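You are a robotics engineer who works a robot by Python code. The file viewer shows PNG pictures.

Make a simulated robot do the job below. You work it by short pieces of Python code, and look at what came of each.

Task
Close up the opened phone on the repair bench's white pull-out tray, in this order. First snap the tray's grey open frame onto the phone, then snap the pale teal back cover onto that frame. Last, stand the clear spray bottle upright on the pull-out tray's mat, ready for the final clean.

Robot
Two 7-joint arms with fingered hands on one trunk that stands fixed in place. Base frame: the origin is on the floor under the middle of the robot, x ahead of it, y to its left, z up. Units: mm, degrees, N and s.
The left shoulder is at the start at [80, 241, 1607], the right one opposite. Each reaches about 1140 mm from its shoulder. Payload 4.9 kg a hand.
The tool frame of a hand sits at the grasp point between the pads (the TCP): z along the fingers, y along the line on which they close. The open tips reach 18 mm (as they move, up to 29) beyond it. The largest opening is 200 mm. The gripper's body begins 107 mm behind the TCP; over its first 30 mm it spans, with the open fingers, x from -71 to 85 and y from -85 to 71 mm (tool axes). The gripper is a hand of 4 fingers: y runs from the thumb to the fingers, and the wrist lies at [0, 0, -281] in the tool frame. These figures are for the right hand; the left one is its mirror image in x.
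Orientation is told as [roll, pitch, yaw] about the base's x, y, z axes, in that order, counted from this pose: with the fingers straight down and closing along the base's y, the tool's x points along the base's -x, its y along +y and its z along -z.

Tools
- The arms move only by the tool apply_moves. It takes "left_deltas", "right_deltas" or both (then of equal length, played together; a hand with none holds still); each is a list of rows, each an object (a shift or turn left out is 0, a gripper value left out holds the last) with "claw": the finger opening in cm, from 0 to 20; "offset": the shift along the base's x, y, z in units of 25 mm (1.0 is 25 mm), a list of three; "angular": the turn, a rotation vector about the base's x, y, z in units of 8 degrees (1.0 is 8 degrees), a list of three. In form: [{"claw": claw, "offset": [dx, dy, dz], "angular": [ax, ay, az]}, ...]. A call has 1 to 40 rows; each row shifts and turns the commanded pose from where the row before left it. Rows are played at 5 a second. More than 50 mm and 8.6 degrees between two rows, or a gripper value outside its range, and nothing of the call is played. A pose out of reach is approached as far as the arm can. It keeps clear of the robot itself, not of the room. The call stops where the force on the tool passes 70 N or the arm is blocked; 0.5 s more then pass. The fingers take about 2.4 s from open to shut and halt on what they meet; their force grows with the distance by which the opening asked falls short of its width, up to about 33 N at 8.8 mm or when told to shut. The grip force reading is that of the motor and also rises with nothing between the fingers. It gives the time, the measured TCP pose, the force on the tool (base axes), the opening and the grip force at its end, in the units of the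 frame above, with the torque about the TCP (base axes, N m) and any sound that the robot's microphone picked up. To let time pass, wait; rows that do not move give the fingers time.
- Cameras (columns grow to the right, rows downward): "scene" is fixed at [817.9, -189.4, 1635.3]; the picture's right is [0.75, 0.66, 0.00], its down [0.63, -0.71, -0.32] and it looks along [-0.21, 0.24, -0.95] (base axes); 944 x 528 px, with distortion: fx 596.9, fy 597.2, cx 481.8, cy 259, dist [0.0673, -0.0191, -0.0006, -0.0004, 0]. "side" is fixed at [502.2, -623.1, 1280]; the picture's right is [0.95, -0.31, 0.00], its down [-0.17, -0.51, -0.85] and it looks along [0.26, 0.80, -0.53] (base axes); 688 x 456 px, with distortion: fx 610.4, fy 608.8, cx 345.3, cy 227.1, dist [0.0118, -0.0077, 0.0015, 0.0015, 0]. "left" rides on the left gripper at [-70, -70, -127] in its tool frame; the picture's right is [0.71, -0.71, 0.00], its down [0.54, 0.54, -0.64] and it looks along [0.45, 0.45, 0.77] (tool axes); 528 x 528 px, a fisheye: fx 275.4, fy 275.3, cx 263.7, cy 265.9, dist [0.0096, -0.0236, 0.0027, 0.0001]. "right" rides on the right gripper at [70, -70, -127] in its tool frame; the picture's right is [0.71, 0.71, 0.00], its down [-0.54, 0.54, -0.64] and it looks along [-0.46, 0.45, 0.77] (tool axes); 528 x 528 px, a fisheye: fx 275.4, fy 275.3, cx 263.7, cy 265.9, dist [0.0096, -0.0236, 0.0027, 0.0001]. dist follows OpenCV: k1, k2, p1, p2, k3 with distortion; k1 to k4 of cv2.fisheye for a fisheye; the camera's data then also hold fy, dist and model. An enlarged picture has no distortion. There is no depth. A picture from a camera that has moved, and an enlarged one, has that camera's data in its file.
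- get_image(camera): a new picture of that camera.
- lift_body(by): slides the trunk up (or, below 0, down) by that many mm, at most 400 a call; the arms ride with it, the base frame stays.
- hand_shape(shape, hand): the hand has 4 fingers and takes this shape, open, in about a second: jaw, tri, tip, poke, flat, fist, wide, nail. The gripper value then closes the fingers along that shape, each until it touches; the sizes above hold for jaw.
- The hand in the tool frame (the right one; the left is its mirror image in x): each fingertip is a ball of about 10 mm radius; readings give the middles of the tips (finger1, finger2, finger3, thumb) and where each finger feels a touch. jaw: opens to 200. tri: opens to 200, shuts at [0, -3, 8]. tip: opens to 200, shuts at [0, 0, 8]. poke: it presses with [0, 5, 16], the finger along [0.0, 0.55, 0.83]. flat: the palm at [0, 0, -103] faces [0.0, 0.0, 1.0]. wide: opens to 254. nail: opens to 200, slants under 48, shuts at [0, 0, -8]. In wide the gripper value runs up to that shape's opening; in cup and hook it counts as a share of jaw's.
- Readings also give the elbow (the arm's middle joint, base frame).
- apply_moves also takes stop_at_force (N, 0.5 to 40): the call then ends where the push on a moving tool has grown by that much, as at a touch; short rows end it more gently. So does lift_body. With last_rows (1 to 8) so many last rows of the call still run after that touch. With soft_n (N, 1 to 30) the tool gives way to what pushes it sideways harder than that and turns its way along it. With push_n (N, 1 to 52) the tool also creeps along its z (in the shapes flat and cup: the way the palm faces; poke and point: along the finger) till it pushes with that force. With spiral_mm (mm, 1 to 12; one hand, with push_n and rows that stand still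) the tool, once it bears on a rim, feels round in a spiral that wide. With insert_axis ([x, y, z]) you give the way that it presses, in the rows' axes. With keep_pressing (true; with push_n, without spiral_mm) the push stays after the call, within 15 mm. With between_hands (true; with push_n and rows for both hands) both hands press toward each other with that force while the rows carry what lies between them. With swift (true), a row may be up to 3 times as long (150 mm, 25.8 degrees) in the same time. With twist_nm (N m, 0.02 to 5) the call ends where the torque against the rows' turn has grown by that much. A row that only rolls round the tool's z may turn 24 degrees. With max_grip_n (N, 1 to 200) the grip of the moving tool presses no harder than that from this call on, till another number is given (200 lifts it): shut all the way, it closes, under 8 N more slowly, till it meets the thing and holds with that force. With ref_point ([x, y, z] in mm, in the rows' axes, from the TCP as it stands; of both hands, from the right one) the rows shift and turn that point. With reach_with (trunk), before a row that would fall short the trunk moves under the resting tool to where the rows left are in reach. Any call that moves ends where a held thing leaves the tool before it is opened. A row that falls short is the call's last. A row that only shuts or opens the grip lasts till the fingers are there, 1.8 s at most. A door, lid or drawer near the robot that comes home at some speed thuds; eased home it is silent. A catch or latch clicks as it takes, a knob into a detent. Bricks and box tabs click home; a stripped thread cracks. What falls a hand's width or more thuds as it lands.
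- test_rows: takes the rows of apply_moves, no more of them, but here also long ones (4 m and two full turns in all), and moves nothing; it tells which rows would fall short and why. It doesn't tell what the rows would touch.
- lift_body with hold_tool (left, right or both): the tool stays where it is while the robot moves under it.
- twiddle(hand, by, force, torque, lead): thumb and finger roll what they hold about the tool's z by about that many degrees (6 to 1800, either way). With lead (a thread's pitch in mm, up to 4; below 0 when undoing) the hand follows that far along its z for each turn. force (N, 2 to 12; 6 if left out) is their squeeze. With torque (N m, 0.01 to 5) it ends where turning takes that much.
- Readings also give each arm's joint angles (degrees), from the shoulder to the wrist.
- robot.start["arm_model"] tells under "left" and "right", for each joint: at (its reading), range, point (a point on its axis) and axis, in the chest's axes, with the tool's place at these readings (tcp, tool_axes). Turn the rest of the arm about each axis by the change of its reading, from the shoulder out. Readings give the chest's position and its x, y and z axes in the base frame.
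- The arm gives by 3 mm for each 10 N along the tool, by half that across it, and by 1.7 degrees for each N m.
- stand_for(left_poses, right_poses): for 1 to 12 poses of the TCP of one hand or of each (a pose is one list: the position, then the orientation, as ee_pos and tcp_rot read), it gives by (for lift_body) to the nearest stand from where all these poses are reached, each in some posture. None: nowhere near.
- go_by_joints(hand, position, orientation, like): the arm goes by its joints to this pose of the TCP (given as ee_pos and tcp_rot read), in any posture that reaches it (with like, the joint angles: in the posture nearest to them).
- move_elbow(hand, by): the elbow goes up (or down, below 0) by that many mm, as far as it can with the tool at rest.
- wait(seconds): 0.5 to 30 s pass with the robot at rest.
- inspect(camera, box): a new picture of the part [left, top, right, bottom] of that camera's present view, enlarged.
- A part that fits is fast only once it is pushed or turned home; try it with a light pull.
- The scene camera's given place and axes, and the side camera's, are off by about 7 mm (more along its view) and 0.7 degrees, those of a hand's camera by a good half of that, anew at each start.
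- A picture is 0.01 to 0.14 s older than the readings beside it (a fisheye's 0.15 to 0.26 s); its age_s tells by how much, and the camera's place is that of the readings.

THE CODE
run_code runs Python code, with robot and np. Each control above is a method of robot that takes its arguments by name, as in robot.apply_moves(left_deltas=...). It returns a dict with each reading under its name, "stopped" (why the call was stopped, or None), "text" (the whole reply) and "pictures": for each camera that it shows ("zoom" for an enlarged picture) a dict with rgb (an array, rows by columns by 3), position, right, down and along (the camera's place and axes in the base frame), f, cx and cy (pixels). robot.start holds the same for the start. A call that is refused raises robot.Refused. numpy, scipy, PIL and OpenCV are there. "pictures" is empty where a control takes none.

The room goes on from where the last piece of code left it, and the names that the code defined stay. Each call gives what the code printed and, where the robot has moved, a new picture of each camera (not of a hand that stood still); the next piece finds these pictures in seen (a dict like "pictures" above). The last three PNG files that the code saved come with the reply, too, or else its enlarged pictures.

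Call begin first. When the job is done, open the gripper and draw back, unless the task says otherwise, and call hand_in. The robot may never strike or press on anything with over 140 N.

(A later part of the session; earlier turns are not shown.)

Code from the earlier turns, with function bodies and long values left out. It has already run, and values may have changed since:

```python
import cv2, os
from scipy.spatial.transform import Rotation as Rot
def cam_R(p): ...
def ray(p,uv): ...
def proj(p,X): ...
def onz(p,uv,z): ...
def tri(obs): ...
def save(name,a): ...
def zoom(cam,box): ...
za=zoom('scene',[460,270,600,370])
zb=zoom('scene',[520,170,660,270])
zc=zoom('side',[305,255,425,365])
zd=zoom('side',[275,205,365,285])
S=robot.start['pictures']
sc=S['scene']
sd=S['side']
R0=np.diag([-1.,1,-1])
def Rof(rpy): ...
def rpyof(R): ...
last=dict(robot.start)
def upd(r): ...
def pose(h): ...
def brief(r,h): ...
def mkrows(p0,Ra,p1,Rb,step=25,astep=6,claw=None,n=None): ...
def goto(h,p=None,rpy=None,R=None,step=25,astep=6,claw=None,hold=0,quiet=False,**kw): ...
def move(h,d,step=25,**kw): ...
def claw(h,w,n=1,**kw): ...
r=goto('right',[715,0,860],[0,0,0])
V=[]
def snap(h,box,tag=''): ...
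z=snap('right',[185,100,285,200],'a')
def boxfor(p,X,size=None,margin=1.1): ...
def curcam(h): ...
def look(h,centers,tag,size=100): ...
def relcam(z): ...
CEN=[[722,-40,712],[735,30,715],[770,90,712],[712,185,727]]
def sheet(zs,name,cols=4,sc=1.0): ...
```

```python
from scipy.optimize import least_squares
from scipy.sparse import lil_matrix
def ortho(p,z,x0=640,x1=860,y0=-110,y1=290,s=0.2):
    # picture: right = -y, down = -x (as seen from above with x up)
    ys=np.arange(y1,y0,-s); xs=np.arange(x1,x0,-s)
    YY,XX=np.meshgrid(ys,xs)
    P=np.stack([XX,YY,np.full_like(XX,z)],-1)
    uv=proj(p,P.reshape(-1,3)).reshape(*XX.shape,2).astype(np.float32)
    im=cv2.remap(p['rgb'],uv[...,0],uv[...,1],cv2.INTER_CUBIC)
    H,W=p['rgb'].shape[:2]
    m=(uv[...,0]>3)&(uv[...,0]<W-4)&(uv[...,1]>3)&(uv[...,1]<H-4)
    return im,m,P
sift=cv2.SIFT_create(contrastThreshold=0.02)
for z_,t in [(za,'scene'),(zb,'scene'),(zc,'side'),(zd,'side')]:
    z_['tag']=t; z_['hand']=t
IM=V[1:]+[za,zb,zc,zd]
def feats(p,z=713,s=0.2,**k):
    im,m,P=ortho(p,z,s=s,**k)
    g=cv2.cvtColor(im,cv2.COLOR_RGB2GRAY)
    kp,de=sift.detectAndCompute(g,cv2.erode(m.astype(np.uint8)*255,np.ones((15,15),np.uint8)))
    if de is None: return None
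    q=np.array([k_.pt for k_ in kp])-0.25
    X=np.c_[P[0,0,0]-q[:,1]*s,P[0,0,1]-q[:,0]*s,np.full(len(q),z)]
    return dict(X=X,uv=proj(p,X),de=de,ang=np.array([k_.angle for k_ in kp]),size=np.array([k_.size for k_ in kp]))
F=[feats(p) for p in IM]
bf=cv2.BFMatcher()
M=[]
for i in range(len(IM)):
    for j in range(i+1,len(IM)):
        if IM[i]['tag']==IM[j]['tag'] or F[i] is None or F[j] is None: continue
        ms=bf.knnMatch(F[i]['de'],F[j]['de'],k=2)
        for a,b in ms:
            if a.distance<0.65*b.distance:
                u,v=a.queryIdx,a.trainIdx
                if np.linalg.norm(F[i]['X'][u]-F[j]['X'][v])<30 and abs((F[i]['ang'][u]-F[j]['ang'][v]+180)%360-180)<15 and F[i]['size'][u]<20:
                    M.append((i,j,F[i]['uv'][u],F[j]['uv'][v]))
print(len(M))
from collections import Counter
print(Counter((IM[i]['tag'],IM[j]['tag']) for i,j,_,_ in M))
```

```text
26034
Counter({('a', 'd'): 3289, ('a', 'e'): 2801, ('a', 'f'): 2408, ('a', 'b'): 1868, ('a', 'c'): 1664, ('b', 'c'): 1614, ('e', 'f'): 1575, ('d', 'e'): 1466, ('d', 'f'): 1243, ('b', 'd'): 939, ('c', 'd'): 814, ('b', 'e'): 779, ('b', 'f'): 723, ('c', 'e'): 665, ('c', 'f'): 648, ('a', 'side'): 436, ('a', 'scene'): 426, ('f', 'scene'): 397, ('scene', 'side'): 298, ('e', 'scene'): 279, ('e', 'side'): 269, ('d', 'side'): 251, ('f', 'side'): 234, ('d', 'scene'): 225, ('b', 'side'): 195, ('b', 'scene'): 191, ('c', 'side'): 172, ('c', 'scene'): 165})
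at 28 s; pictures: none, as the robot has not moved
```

```python
for tag,p,rpy in [('g',[700,20,840],[20,0,0]),('h',[700,20,840],[-20,0,0]),('i',[700,20,840],[0,-22,0]),('j',[690,20,850],[0,12,0])]:
    goto('right',p,rpy); upd(robot.wait(seconds=0.5))
    zs=look('right',CEN,tag); print(relcam(zs[0]),last['right_joint angles'])
goto('right',[690,0,860],[0,0,0])
sheet(V[-16:],'sheet.png',4,0.5)
```

```text
t 31.5 stop None pos [699.8, 22.4, 839.6] rot [20.2, -0.1, -0.2] F [0.0, 0.8, 0.4] M [-0.01, -0.01, -0.01] w 199.9 gf 0.0
   | right joints allow a turn about the tool's z of: [220.0, -100.0]
(array([  69.11,  -69.17, -126.76]), array([-39.89,   0.05,  44.98])) [-17.2, 27.0, 3.9, 51.6, 18.3, -74.0, -80.8]
t 34.1 stop None pos [701.3, 20.1, 838.1] rot [-17.0, 0.2, -0.4] F [-0.4, 0.5, 0.6] M [0.0, 0.02, -0.02] w 199.9 gf 0.0
   | right hand out of reach, approached as far as the arm can: row 7 (row 7: the arm is stretched; short by 1.0 mm and 3.0 degrees)
   | right joints allow a turn about the tool's z of: [230.0, -120.0]
(array([  68.71,  -67.44, -128.67]), array([-40.02,  -0.06,  44.94])) [-28.1, 49.6, -8.4, 11.2, -8.3, -70.2, -53.1]
t 36.4 stop None pos [697.6, 19.1, 843.3] rot [0.0, -22.1, 0.3] F [0.2, 0.4, 0.5] M [-0.02, 0.02, 0.02] w 199.9 gf 0.1
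   | right joints allow a turn about the tool's z of: [240.0, -120.0]
(array([  69.19,  -68.89, -126.21]), array([-40.06,  -0.18,  45.07])) [-20.7, 16.1, -8.7, 68.2, -9.2, -64.7, -58.1]
t 38.9 stop None pos [690.7, 19.5, 847.3] rot [-0.2, 11.8, -0.1] F [0.2, 0.5, -0.1] M [-0.02, 0.01, -0.02] w 199.9 gf 0.2
   | right joints allow a turn about the tool's z of: [240.0, -100.0]
(array([  70.  ,  -66.92, -128.06]), array([-40.1 ,  -0.09,  44.8 ])) [-20.8, 45.9, -3.3, 21.1, 6.8, -77.7, -69.2]
t 40.6 stop None pos [687.7, -1.9, 862.2] rot [0.1, 0.0, 0.0] F [0.3, 0.4, 0.0] M [-0.02, 0.02, -0.01] w 199.9 gf 0.1
   | right joints allow a turn about the tool's z of: [190.0, -110.0]
at 41 s; pictures: scene, right, side, sheet.png
```

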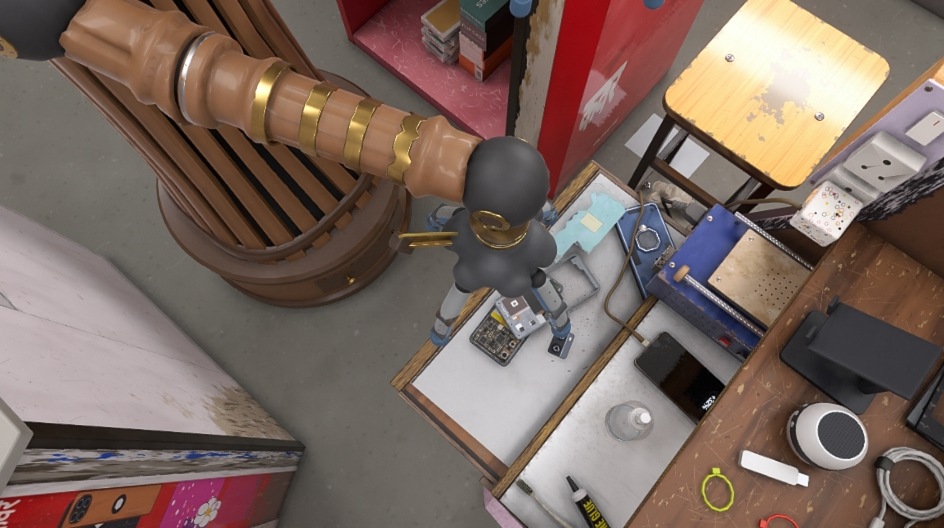

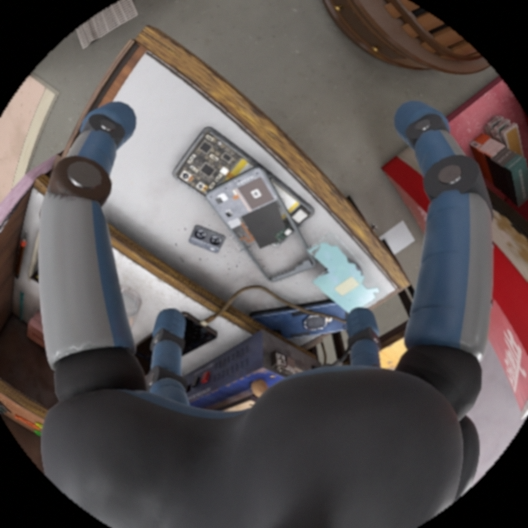

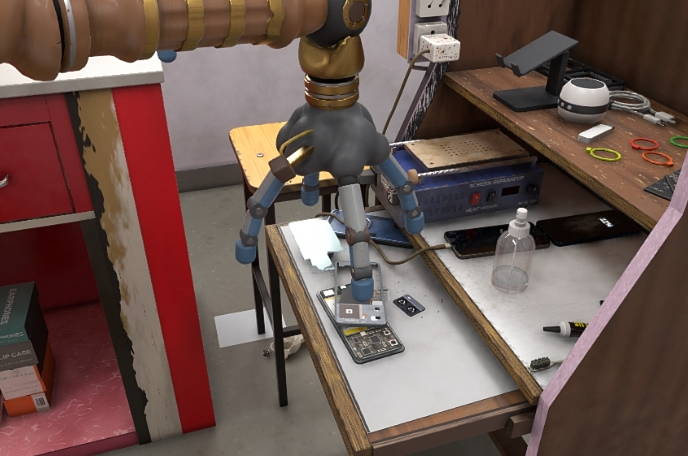

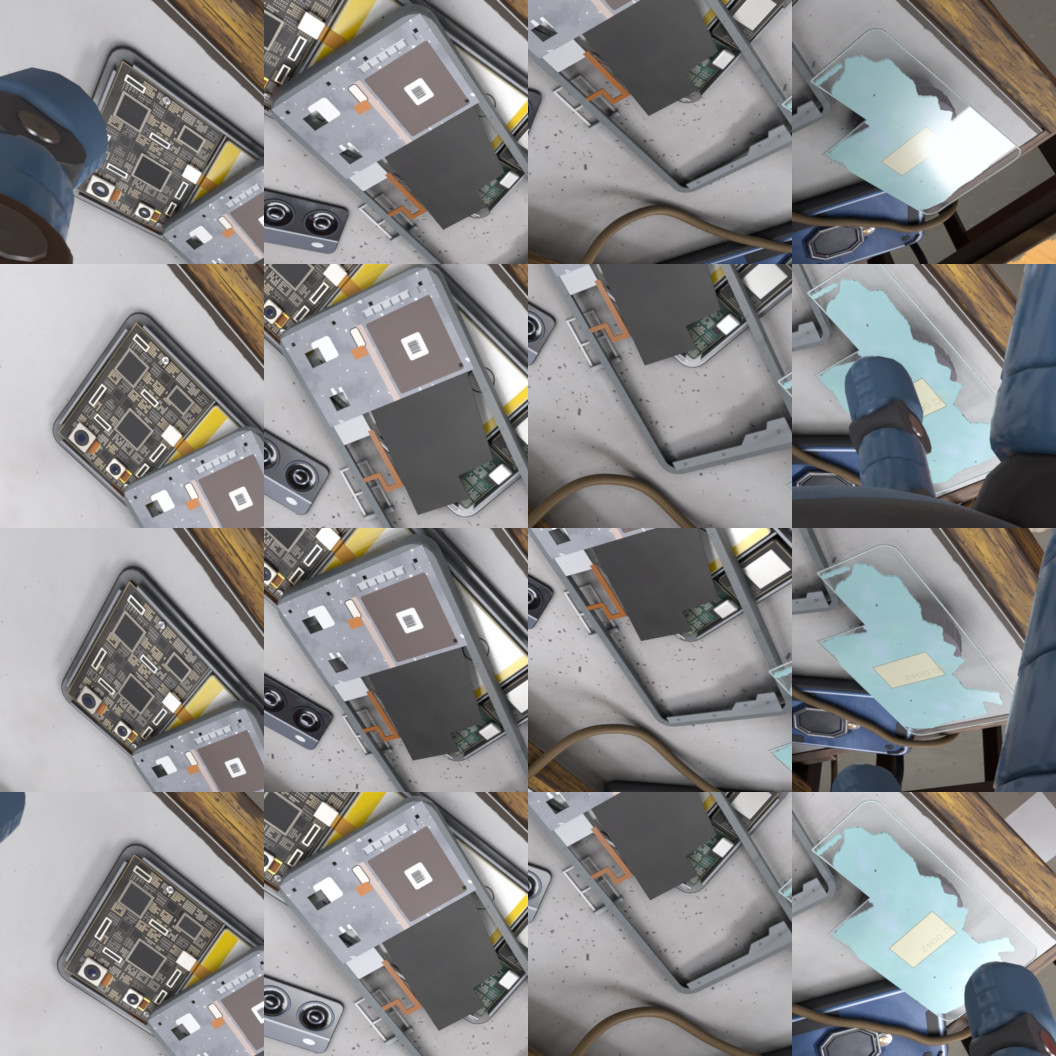

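```python
def tracks(IM,F,maxd=30):
    par={}
    def find(a):
        while par.setdefault(a,a)!=a:
            par[a]=par[par[a]]; a=par[a]
        return a
    for i in range(len(IM)):
        for j in range(i+1,len(IM)):
            if IM[i]['tag']==IM[j]['tag'] or F[i] is None or F[j] is None or len(F[j]['de'])<2: continue
            for a,b in bf.knnMatch(F[i]['de'],F[j]['de'],k=2):
                if a.distance<0.55*b.distance:
                    u,v=a.queryIdx,a.trainIdx
                    if np.linalg.norm(F[i]['X'][u]-F[j]['X'][v])<maxd and abs((F[i]['ang'][u]-F[j]['ang'][v]+180)%360-180)<15 and F[i]['size'][u]<16:
                        par[find((i,u))]=find((j,v))
    T={}
    for k in list(par): T.setdefault(find(k),[]).append(k)
    out=[]
    for t in T.values():
        if len({i for i,_ in t})!=len(t): continue
        if len({IM[i]['tag'] for i,_ in t})>=3: out.append([(i,F[i]['uv'][u]) for i,u in t])
    return out
IM=V[1:]+[za,zb,zc,zd]
F=[feats(p) for p in IM]
TR=tracks(IM,F); print(len(TR))
def corr(p,d):
    # d: 3 mm shift + 3 deg rotation, both in the camera's own axes
    q=dict(p); R=cam_R(p)
    q['position']=np.array(p['position'])+R.T@d[:3]
    R2=(R.T@Rot.from_rotvec(d[3:6],degrees=True).as_matrix()).T
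    q['right'],q['down'],q['along']=R2
    return q
def BA(IM,TR,sp=0.7,sr=0.1,mount0=None,msig=(4,0.4)):
    tags=sorted({p['tag'] for p in IM}); ti={t:k for k,t in enumerate(tags)}
    rep={p['tag']:p for p in IM}
    ob=[(k,ti[IM[i]['tag']],(np.array(uv)-[IM[i]['cx'],IM[i]['cy']])/IM[i]['f'],IM[i]['f']) for k,t in enumerate(TR) for i,uv in t]
    K=np.array([o[0] for o in ob]);C=np.array([o[1] for o in ob]);N=np.array([o[2] for o in ob])
    Dn=np.c_[N,np.ones(len(N))];Dn/=np.linalg.norm(Dn,axis=1,keepdims=True)
    w=np.ones(len(ob)); m0=np.zeros(6) if mount0 is None else mount0
    def cams(x):
        return [corr(rep[t],x[6+6*k:12+6*k]+(x[:6] if rep[t]['hand']=='right' else 0)) for k,t in enumerate(tags)]
    def solve(x):
        cs=cams(x);O=np.array([c['position'] for c in cs])[C];R=np.array([cam_R(c) for c in cs])[C]
        D=np.einsum('ni,nij->nj',Dn,R);D/=np.linalg.norm(D,axis=1,keepdims=True)
        dist=np.linalg.norm(O-[730,30,712],axis=1)
        Mx=(np.eye(3)-D[:,:,None]*D[:,None,:]); ww=(w/dist)**2
        A=np.zeros((len(TR),3,3));b=np.zeros((len(TR),3))
        np.add.at(A,K,Mx*ww[:,None,None]);np.add.at(b,K,np.einsum('nij,nj->ni',Mx,O)*ww[:,None])
        X=np.linalg.solve(A,b[...,None])[...,0]
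        v=X[K]-O
        return X,np.einsum('nij,nj->ni',Mx,v)/np.linalg.norm(v,axis=1,keepdims=True)*1000
    sig=np.r_[[msig[0]]*3,[msig[1]]*3,np.concatenate([([sp]*3+[sr]*3) if rep[t]['hand']=='right' else ([7]*3+[.7]*3) for t in tags])]
    x0=np.r_[m0,np.zeros(6*len(tags))]
    def res(x): return np.r_[(solve(x)[1]*w[:,None]).ravel()/0.5,(x-x0)/sig]
    x=x0.copy()
    for th in [8,3,1,0.6,0.4]:
        x=least_squares(res,x,method='lm',max_nfev=8*len(x)).x
        e=np.linalg.norm(solve(x)[1],axis=1); w=1/(1+(e/th)**2)**1+1e-3
    X,e=solve(x); e=np.linalg.norm(e,axis=1)
    return x,tags,X,e,K
import time;t0=time.time()
rng=np.random.default_rng(0)
TRs=sorted(TR,key=lambda t:-len({IM[i]['tag'] for i,_ in t}))[:1200]
x,tags,XX,e,KK=BA(IM,TRs)
print(time.time()-t0,np.median(e),'mount',x[:6])
for k,t in enumerate(tags): print(t,x[6+6*k:12+6*k])
```

```text
2641
21.75621271133423 0.12577290000109925 mount [-1.3   3.1  -1.53 -0.01 -0.06  0.27]
a [-0.22  0.45  1.11  0.26  0.    0.07]
b [ 0.68 -0.72  1.85 -0.05  0.08 -0.04]
c [-0.28  0.24 -0.03  0.02  0.06  0.  ]
d [-0.58  0.35 -0.25 -0.06 -0.04 -0.09]
e [ 0.91  1.1  -0.37 -0.06 -0.03 -0.08]
f [-0.81  0.03 -0.56 -0.05 -0.05  0.05]
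g [ 0.67  0.23 -0.58 -0.05 -0.03  0.03]
h [ 0.1  -0.75 -0.68  0.02  0.03 -0.05]
i [ 0.35 -0.35 -0.64 -0.05  0.01  0.05]
j [-0.86 -0.48  0.11  0.02 -0.03  0.06]
scene [ 2.87  3.7   2.1  -0.26  0.46  0.35]
side [-1.68 -3.71 -1.55 -0.12 -0.13 -0.28]
at 41 s; pictures: none, as the robot has not moved
```

```python
MOUNT=x[:6].copy()
DC={t:x[6+6*k:12+6*k].copy() for k,t in enumerate(tags)}
def fix(p): return corr(p,DC.get(p['tag'],np.zeros(6))+(MOUNT if p['hand']=='right' else 0))
IMc=[fix(p) for p in IM]
PTS=[]
for t in TR:
    X,e=tri([(IMc[i],uv) for i,uv in t])
    if max(e)<0.35 and np.median(e)<0.12: PTS.append(X)
PTS=np.array(PTS);print(len(PTS))
def mosaic(ims,z,**k):
    acc=None
    for p in ims:
        im,m,P=ortho(p,z,**k)
        if acc is None: acc=np.zeros(im.shape);ws=np.zeros(m.shape)
        w=cv2.distanceTransform(m.astype(np.uint8),cv2.DIST_L2,3)**2
        acc+=im*w[...,None];ws+=w
    return (acc/np.maximum(ws,1e-6)[...,None]).astype(np.uint8)
def grid(im,x1,y1,s,step=10):
    im=im.copy();H,W=im.shape[:2]
    for yy in np.arange(np.floor(y1/step)*step,y1-W*s,-step):
        c=int(round((y1-yy)/s));cv2.line(im,(c,0),(c,8),(255,0,0),1);cv2.putText(im,'%d'%yy,(c-10,20),0,0.35,(255,0,0),1)
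    for xx in np.arange(np.floor(x1/step)*step,x1-H*s,-step):
        r=int(round((x1-xx)/s));cv2.line(im,(0,r),(8,r),(255,0,0),1);cv2.putText(im,'%d'%xx,(10,r+4),0,0.35,(255,0,0),1)
    return im
im=mosaic([p for p in IMc if p['tag']=='a'],713,s=0.25)
im=grid(im,860,290,0.25,20)
occ=np.zeros(im.shape[:2],bool)
for X in PTS:
    c=int((290-X[1])/.25);r=int((860-X[0])/.25)
    if 0<=r<im.shape[0] and 0<=c<im.shape[1] and not occ[r,c]:
        occ[max(0,r-18):r+18,max(0,c-40):c+40]=True
        cv2.circle(im,(c,r),2,(255,0,0),-1);cv2.putText(im,'%.1f'%(X[2]-700),(c+3,r),0,0.45,(255,0,255),1)
save('map.png',im)
```

```text
2417
at 41 s; pictures: map.png
```

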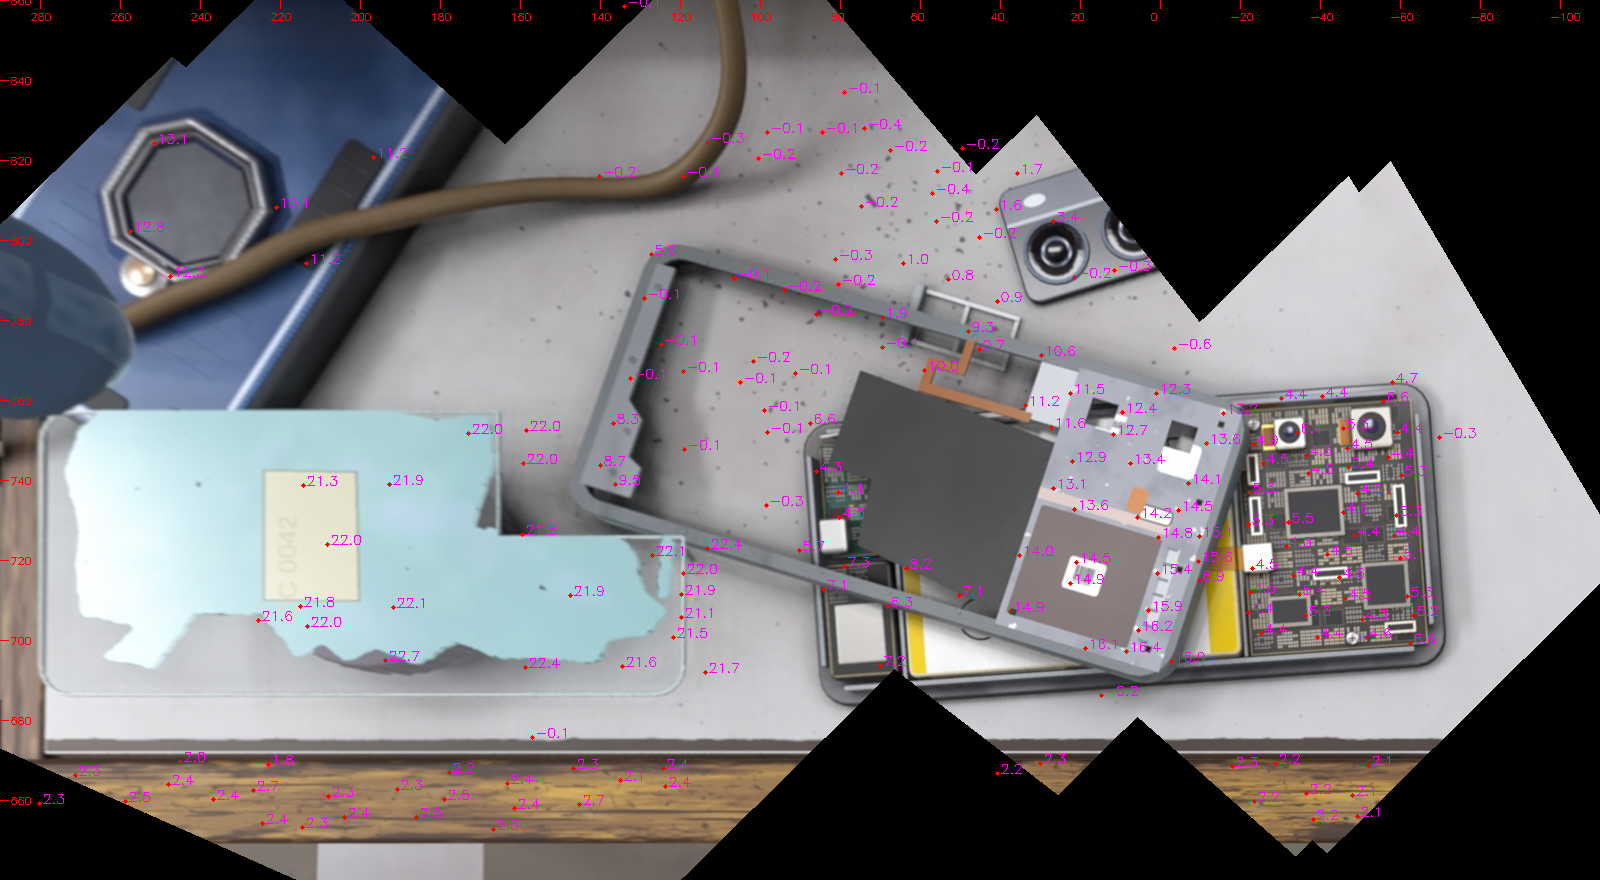

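```python
def fitplane(P,th=0.3):
    keep=np.ones(len(P),bool)
    for t in [2,1,0.5,th,th]:
        A=np.c_[P[keep,:2]-P[:,:2].mean(0),np.ones(keep.sum())];c=np.linalg.lstsq(A,P[keep,2],rcond=None)[0]
        r=P[:,2]-np.c_[P[:,:2]-P[:,:2].mean(0),np.ones(len(P))]@c;keep=abs(r)<t
    n=np.array([-c[0],-c[1],1]);n/=np.linalg.norm(n)
    return np.r_[P[:,:2].mean(0),c[2]],n,keep.sum(),r[keep].std()
sel=PTS[(PTS[:,2]>709.5)&(PTS[:,1]<60)&(PTS[:,0]<780)]
fo,fn,k,s=fitplane(sel);print('frame plane',fo,fn*100,k,s)
sel=PTS[(abs(PTS[:,2]-704.4)<.5)&(PTS[:,1]<-15)&(PTS[:,0]<780)&(PTS[:,0]>690)];print('board',fitplane(sel)[0],fitplane(sel)[1]*100)
sel=PTS[(abs(PTS[:,2]-700)<.7)];print('mat',fitplane(sel)[0],fitplane(sel)[1]*100)
sel=PTS[(abs(PTS[:,2]-722)<1)&(PTS[:,1]>100)];print('cover',fitplane(sel)[0],fitplane(sel)[1]*100)
def rect(ims,o,R,hu=90,hv=48,s=0.125,mark=True):
    # R columns: u (picture right), v (picture up), n
    if isinstance(ims,dict): ims=[ims]
    us=np.arange(-hu,hu,s);vs=np.arange(hv,-hv,-s);U,Vv=np.meshgrid(us,vs)
    P=np.array(o)+U[...,None]*R[:,0]+Vv[...,None]*R[:,1]
    acc=np.zeros(U.shape+(3,));ws=np.zeros(U.shape)
    for p in ims:
        uv=proj(p,P.reshape(-1,3)).reshape(*U.shape,2).astype(np.float32)
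        im=cv2.remap(p['rgb'],uv[...,0],uv[...,1],cv2.INTER_CUBIC);H,W=p['rgb'].shape[:2]
        w=np.clip(np.minimum(np.minimum(uv[...,0],W-1-uv[...,0]),np.minimum(uv[...,1],H-1-uv[...,1])),0,None)**2
        acc+=im*w[...,None];ws+=w
    im=(acc/np.maximum(ws,1e-6)[...,None]).astype(np.uint8)
    if mark:
        for u in np.arange(-(hu//10)*10,hu,10):
            c=int(round((u+hu)/s));cv2.line(im,(c,0),(c,8),(255,0,0),1);cv2.putText(im,'%d'%u,(c-8,20),0,0.35,(255,0,0),1)
        for v in np.arange(-(hv//10)*10,hv,10):
            r=int(round((hv-v)/s));cv2.line(im,(0,r),(8,r),(255,0,0),1);cv2.putText(im,'%d'%v,(10,r+4),0,0.35,(255,0,0),1)
    return im
def rr(L,W,r,n=10):
    o=[]
    for k,(a,b) in enumerate([(1,1),(-1,1),(-1,-1),(1,-1)]):
        for t in np.linspace(k*np.pi/2,(k+1)*np.pi/2,n): o.append([a*(L/2-r)+r*np.cos(t),b*(W/2-r)+r*np.sin(t)])
    return np.array(o)
def drawrr(im,L,W,r,hu=90,hv=48,s=0.125,col=(255,0,255),off=(0,0)):
    q=rr(L,W,r)+off;q=np.c_[(q[:,0]+hu)/s,(hv-q[:,1])/s]
    cv2.polylines(im,[np.round(q*16).astype(np.int32)],True,col,1,cv2.LINE_AA,4);return im
def basis(yaw,n=(0,0,1)):
    # u: toward the phone's camera end (about -y), v: about +x
    n=np.array(n,float);n/=np.linalg.norm(n)
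    u=np.array([np.sin(np.radians(yaw)),-np.cos(np.radians(yaw)),0.]);u[2]=-(u[:2]@n[:2])/n[2];u/=np.linalg.norm(u)
    return np.c_[u,np.cross(n,u),n]
def T(t): return [p for p in IMc if p['tag']==t]
FR=basis(-16.5,fn);c=np.array([747.,62,0]);c[2]=fo[2]-((c[:2]-fo[:2])@fn[:2])/fn[2];FO=c;print(FO)
save('f1.png',np.vstack([drawrr(rect(T(t),FO,FR),155,72,8) for t in 'ce']))
PR=basis(3.5);PO=np.array([725,5,704.])
save('p1.png',np.vstack([drawrr(rect(T(t),PO,PR),155,72,8) for t in 'ce']))
CR=basis(0);CO=np.array([724,189,722.])
save('c1.png',np.vstack([drawrr(rect(T(t),CO,CR),155,72,8) for t in 'ai']))
```

```text
frame plane [727.46   4.62 714.53] [ 6.78  3.36 99.71] 300 0.07250200633787449
board [727.89 -40.98 704.45] [ -0.03  -0.   100.  ]
mat [791.11  77.54 699.83] [  0.04  -0.13 100.  ]
cover [715.86 156.12 721.82] [ -0.01  -0.09 100.  ]
[747.    62.   711.26]
at 41 s; pictures: f1.png, p1.png, c1.png
```

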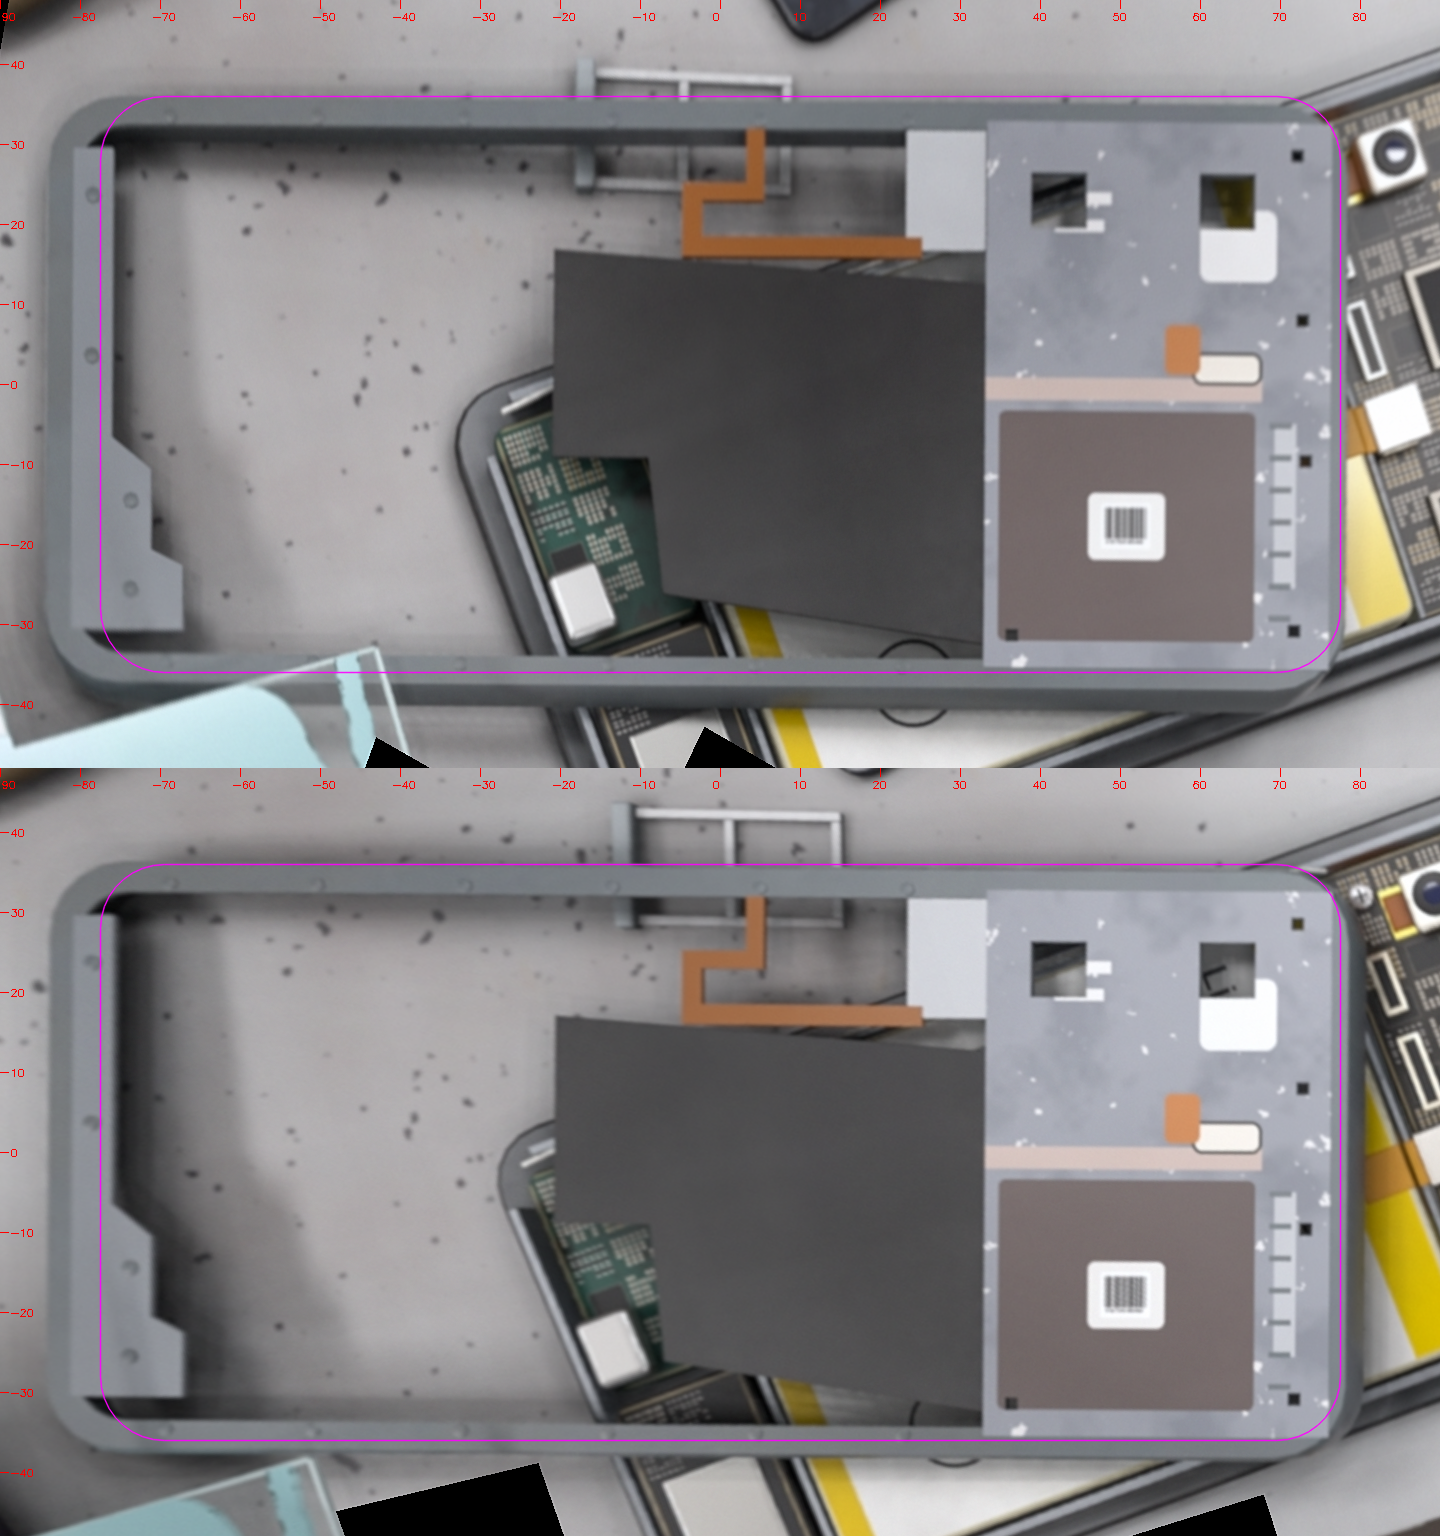

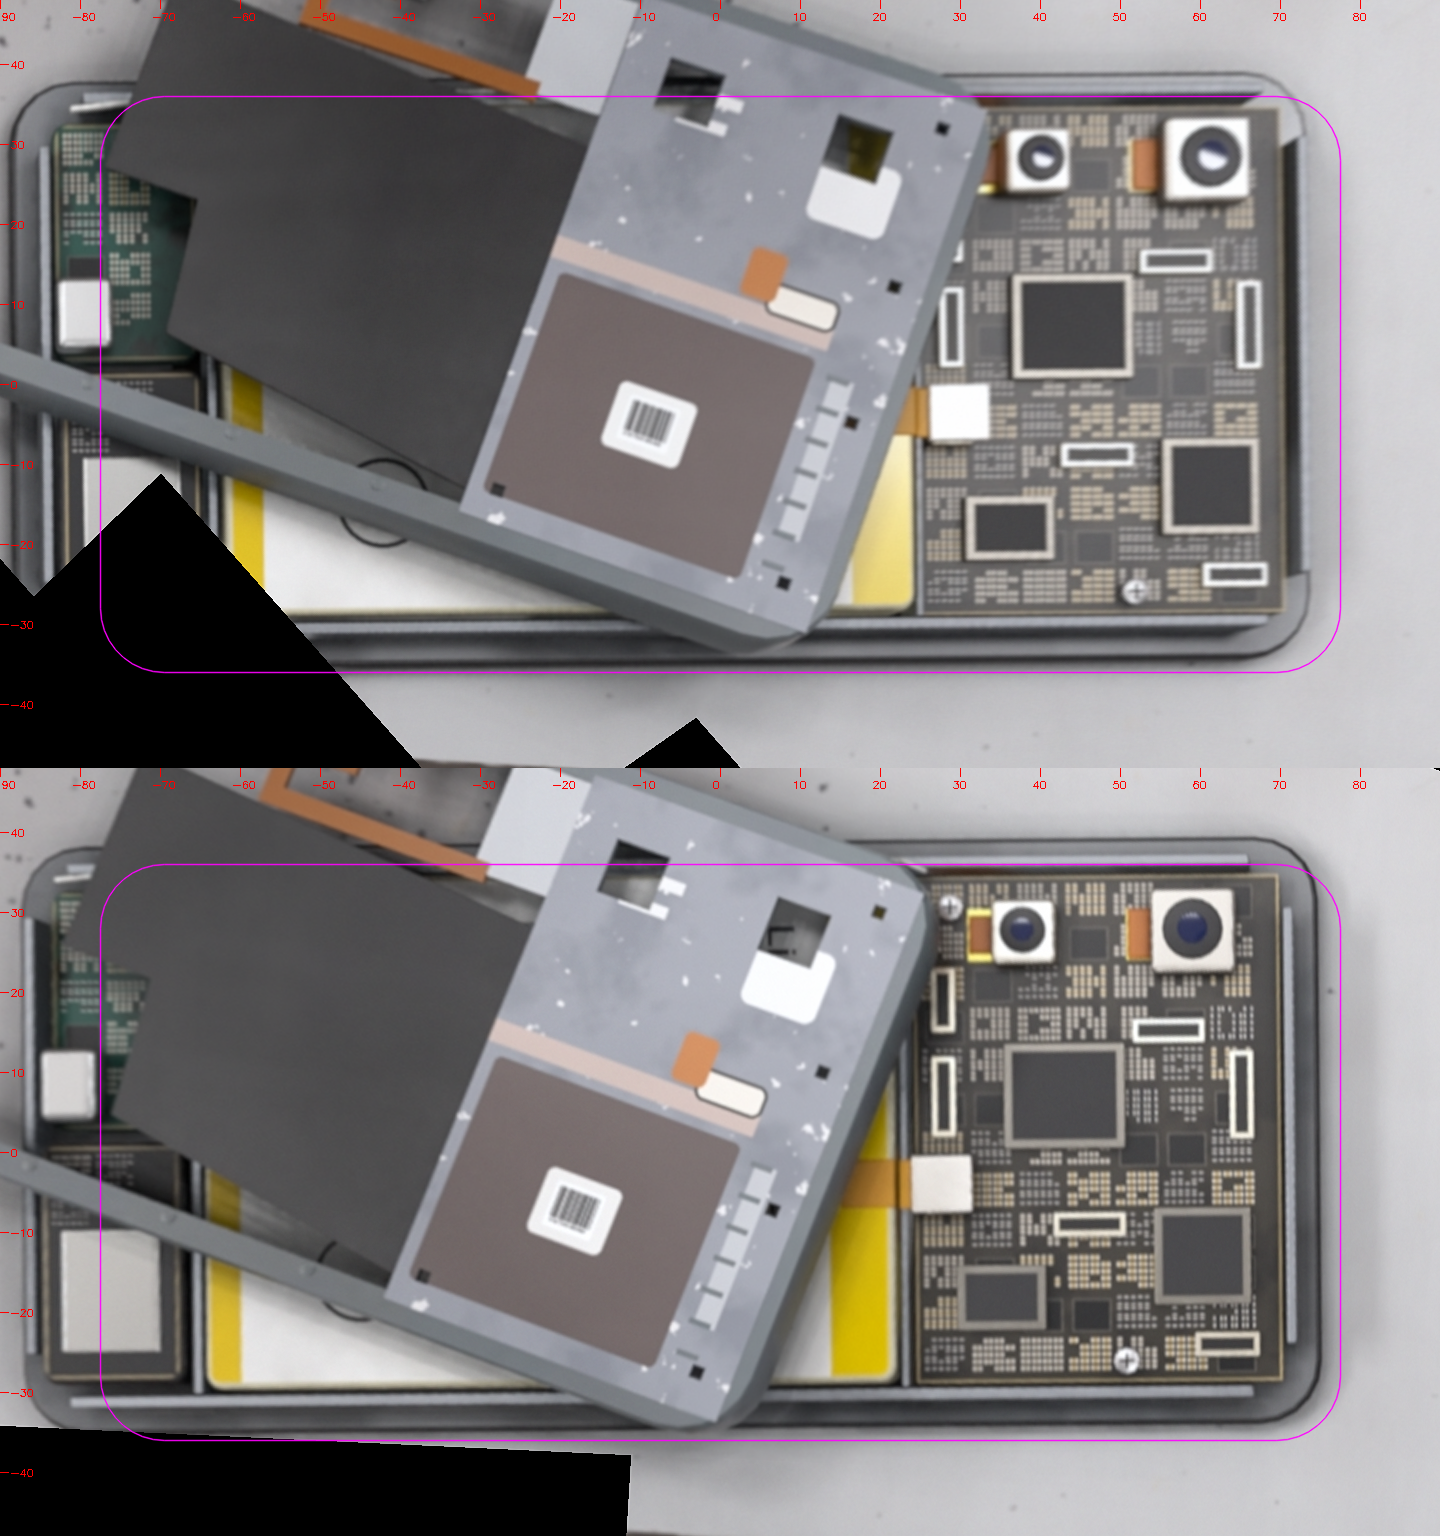

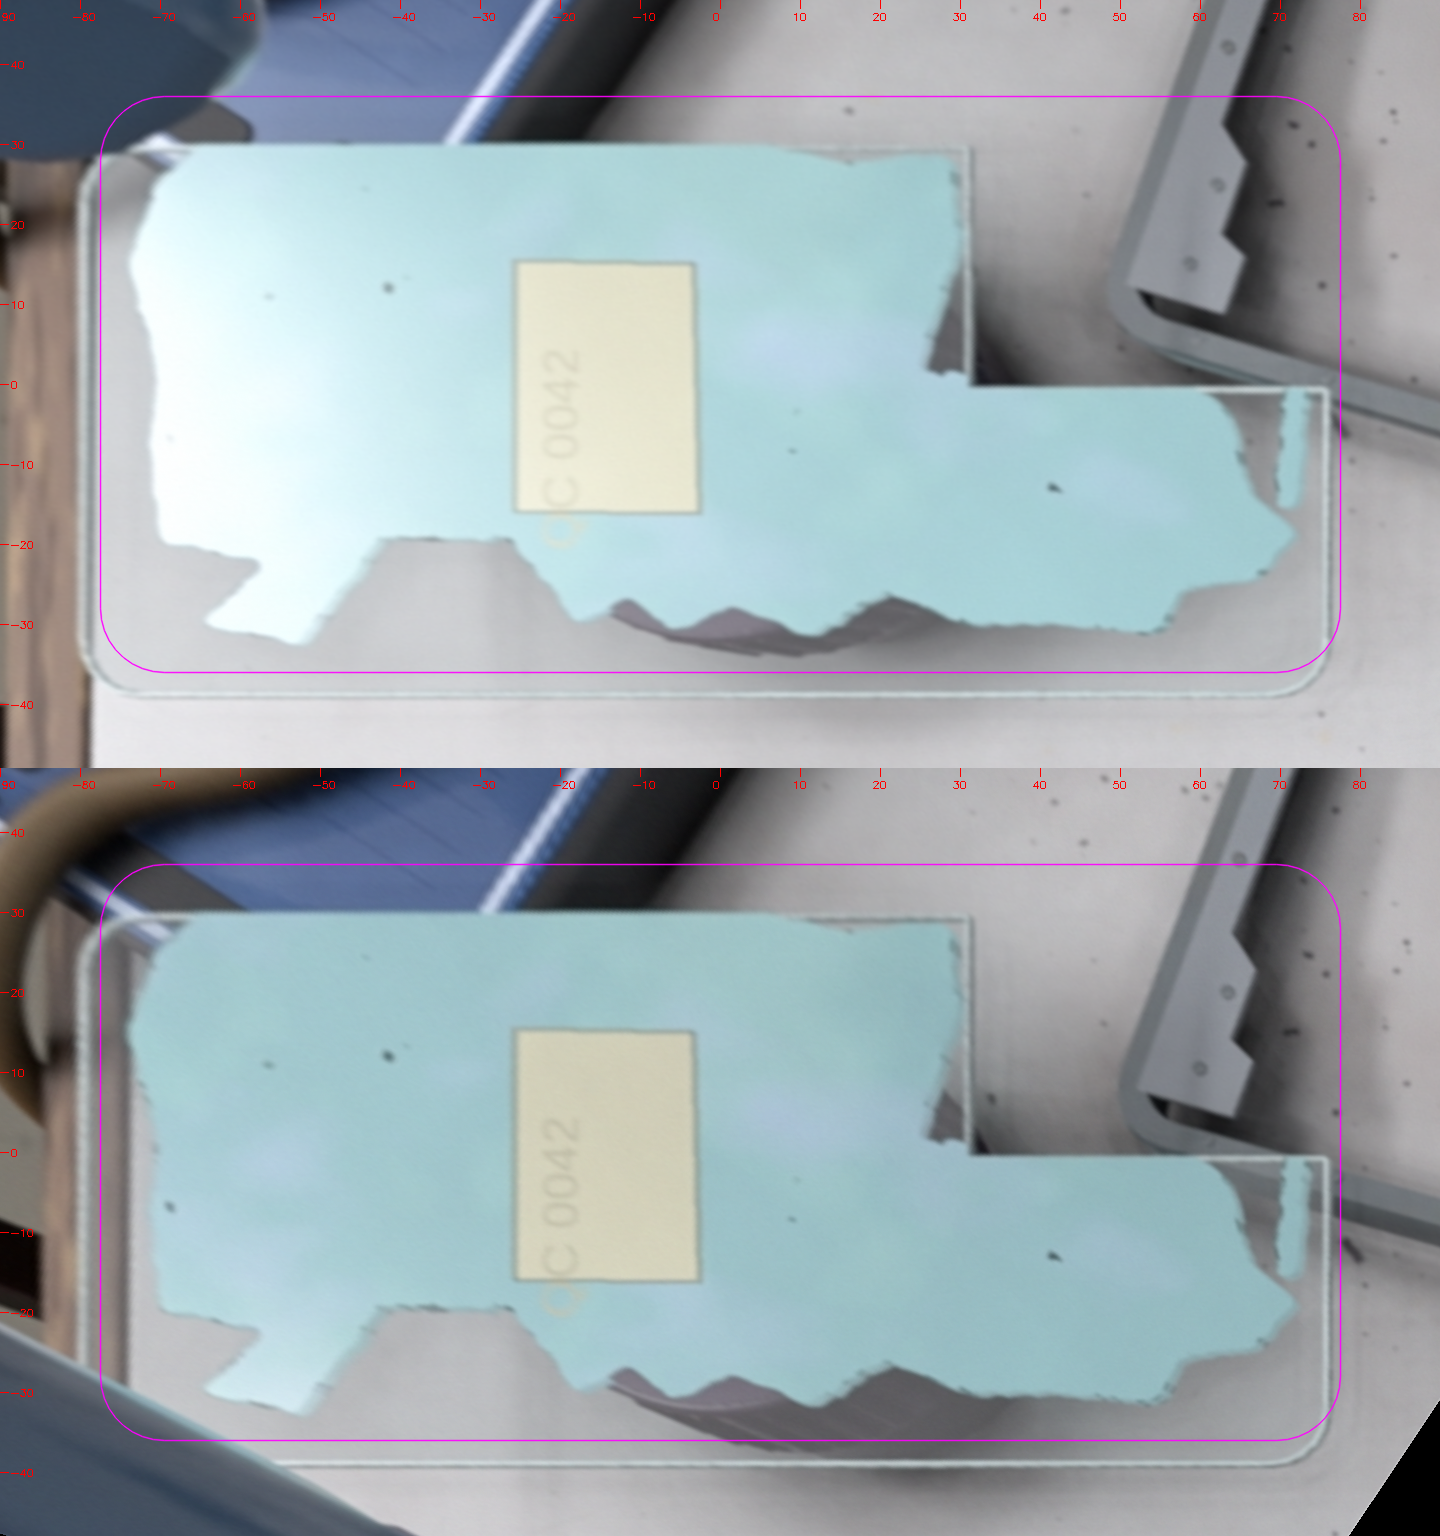

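```python
ims=[]
for sh in ['tri','tip','nail','jaw']:
    r=upd(robot.hand_shape(shape=sh,hand='right'));print(sh,r['right_gripper_width'],r['right_fingertips'])
    for w in [100,73]:
        r=upd(robot.apply_moves(right_deltas=[{'claw':w/10}]*2));print('  ',w,r['right_gripper_width'],r['right_fingertips'],r['right_finger_force'])
    ims.append(zoom('side',[210,110,430,310])['rgb'][:,100:600]); ims.append(curcam('right')['rgb'])
sheet(ims[0::2]+ims[1::2],'sheet.png',4,0.8)
```

```text
tri 199.9 [[109.1, 0.9, 7.9], [0.0, 109.1, 7.6], [-108.6, 0.1, 8.0], [0.5, -109.5, 7.5]]
   100 99.5 [[58.6, -0.3, 7.1], [-0.5, 58.7, 7.8], [-58.1, -0.6, 7.9], [-0.1, -59.7, 8.4]] 0.1
   73 73.1 [[45.3, -0.8, 7.6], [-0.4, 44.7, 8.3], [-44.6, -0.5, 8.6], [-0.1, -45.7, 7.7]] 0.2
tip 192.2 [[142.1, -0.2, -10.1], [-0.5, 109.3, 9.1], [-142.6, -0.8, -9.7], [0.0, -108.5, 9.2]]
   100 100.7 [[142.8, -0.4, -10.4], [-0.6, 59.4, 8.4], [-146.3, 0.4, -13.9], [0.2, -60.0, 8.6]] 0.1
   73 74.4 [[146.8, 0.1, -13.1], [0.0, 46.2, 7.5], [-146.0, 0.4, -12.3], [0.1, -46.8, 7.9]] 0.1
nail 190.4 [[146.8, 0.1, -13.1], [0.3, 108.8, 9.1], [-146.0, 0.4, -12.3], [-0.3, -108.7, 9.2]]
   100 99.6 [[146.8, 0.1, -13.1], [-0.5, 60.0, 8.4], [-145.1, 0.6, -12.3], [0.4, -60.2, 8.1]] 0.0
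   73 71.9 [[146.8, 0.1, -13.1], [-0.2, 46.1, 8.7], [-142.0, 0.2, -8.9], [0.0, -45.0, 7.8]] 0.1
jaw 188.3 [[110.2, 0.2, 7.5], [1.0, 108.0, 9.3], [-109.7, -0.2, 7.9], [0.3, -109.7, 7.4]]
   100 100.0 [[58.9, -0.3, 7.9], [-0.5, 59.6, 8.2], [-58.1, -0.1, 7.7], [0.4, -60.1, 8.2]] 0.0
   73 73.3 [[46.5, 0.6, 7.8], [0.0, 45.5, 8.0], [-46.4, -0.2, 8.7], [0.5, -46.0, 8.0]] 0.1
at 60 s; pictures: scene, right, side, sheet.png
```

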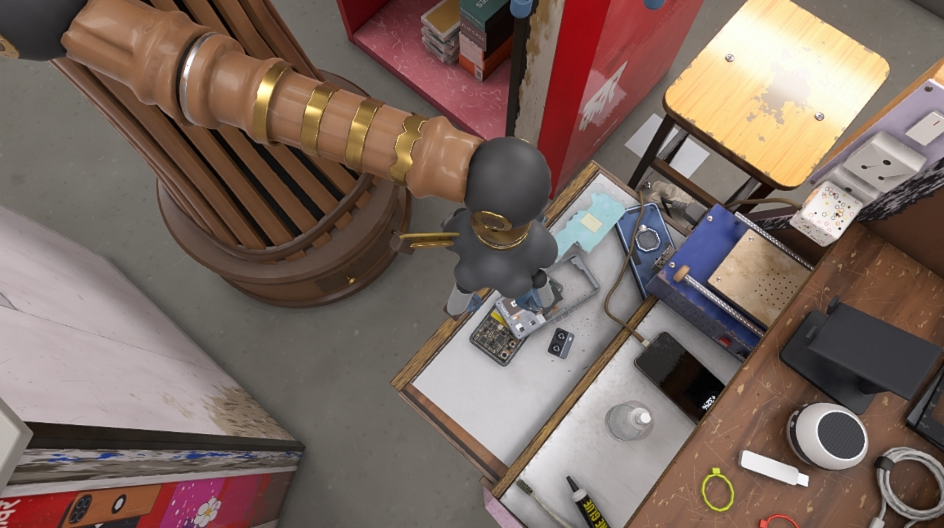

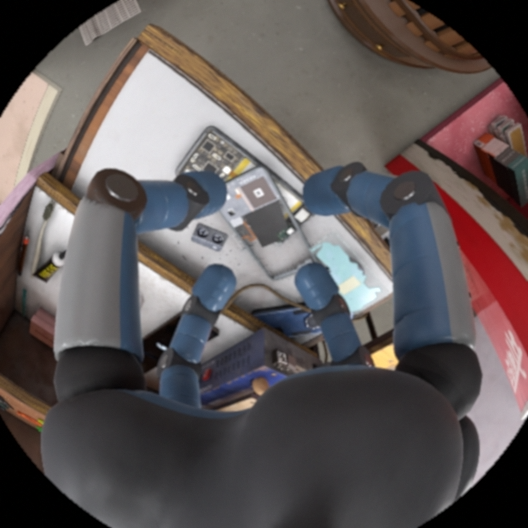

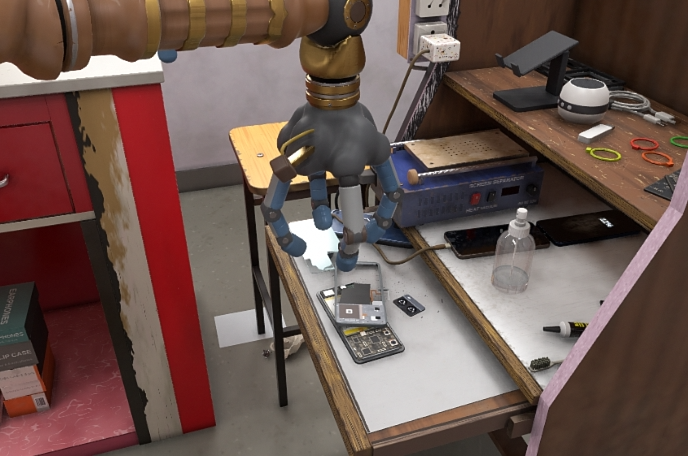

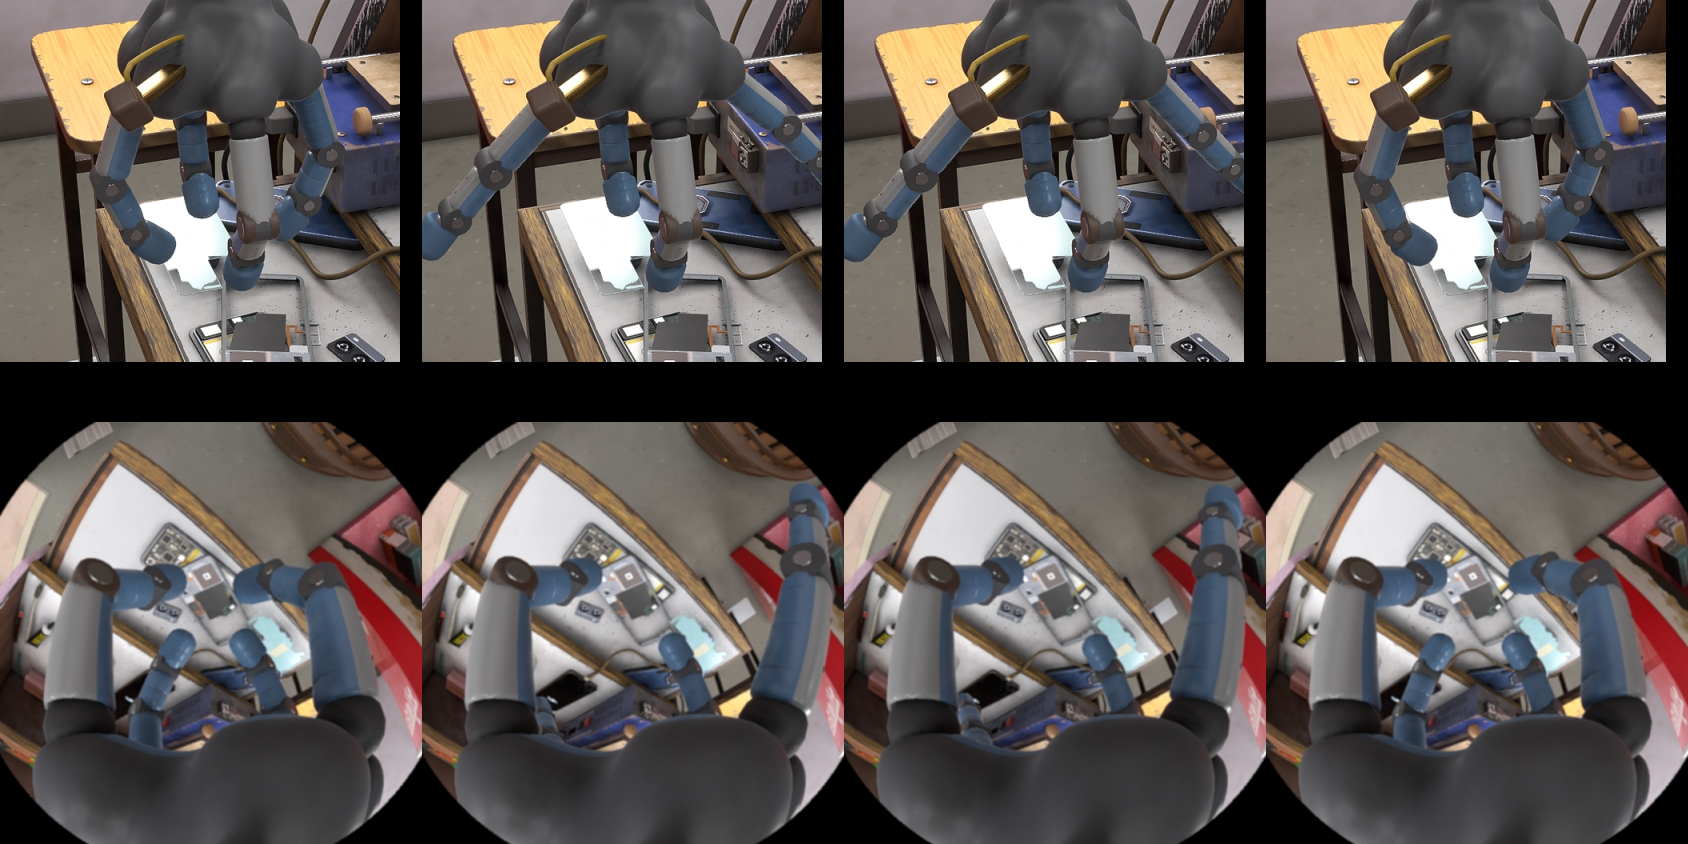

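```python
scc=corr(sc,DC['scene']);sdc=corr(sd,DC['side'])
print('cab floor corners',onz(scc,[(555,197),(350,40),(690,25)],0))
print('cab corner floor',tri([(scc,(555,197)),(sdc,(214,421))]))
L0=S['left'];L1=curcam('left')
print('cab top corner',tri([(L1,(180,262)),(sdc,(160,72))]))
# cable heights
print(onz(scc,[(606,308),(620,275),(634,240)],705),onz(sdc,[(398,262),(380,250)],705))
print(robot.stand_for(right_poses=[[735,25,720,0,0,73.5],[727,-30,718,0,0,93.5],[720,191,730,0,0,90],[720,191,780,0,0,90],[930,-20,800,0,-30,0]])['text'])
print(robot.stand_for(right_poses=[[735,25,720,0,0,-106.5],[727,-30,718,0,0,-86.5],[720,191,730,0,0,-90],[720,191,780,0,0,-90]])['text'])
save('f1.png',np.vstack([rect(T(t),[780,120,705],basis(0),hu=130,hv=70,s=0.25) for t in 'ac']+[rect(T('scene'),[780,120,705],basis(0),hu=130,hv=70,s=0.25)]))
```

```text
cab floor corners [[ 514.5   508.95    0.  ]
 [-328.67  498.97    0.  ]
 [ 462.27 1266.36    0.  ]]
cab corner floor (array([512.5 , 510.11,  -0.2 ]), [2.1049742690285638, 2.1049742690283746])
cab top corner (array([521.74, 471.29, 942.01]), [6.0277779446054005, 6.027777944605448])
[[828.92 110.86 705.  ]
 [812.68 169.28 705.  ]
 [793.69 232.53 705.  ]] [[834.04 122.58 705.  ]
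 [818.38 163.94 705.  ]]
by: -500.0
by: -500.0
at 60 s; pictures: scene, side, f1.png
```

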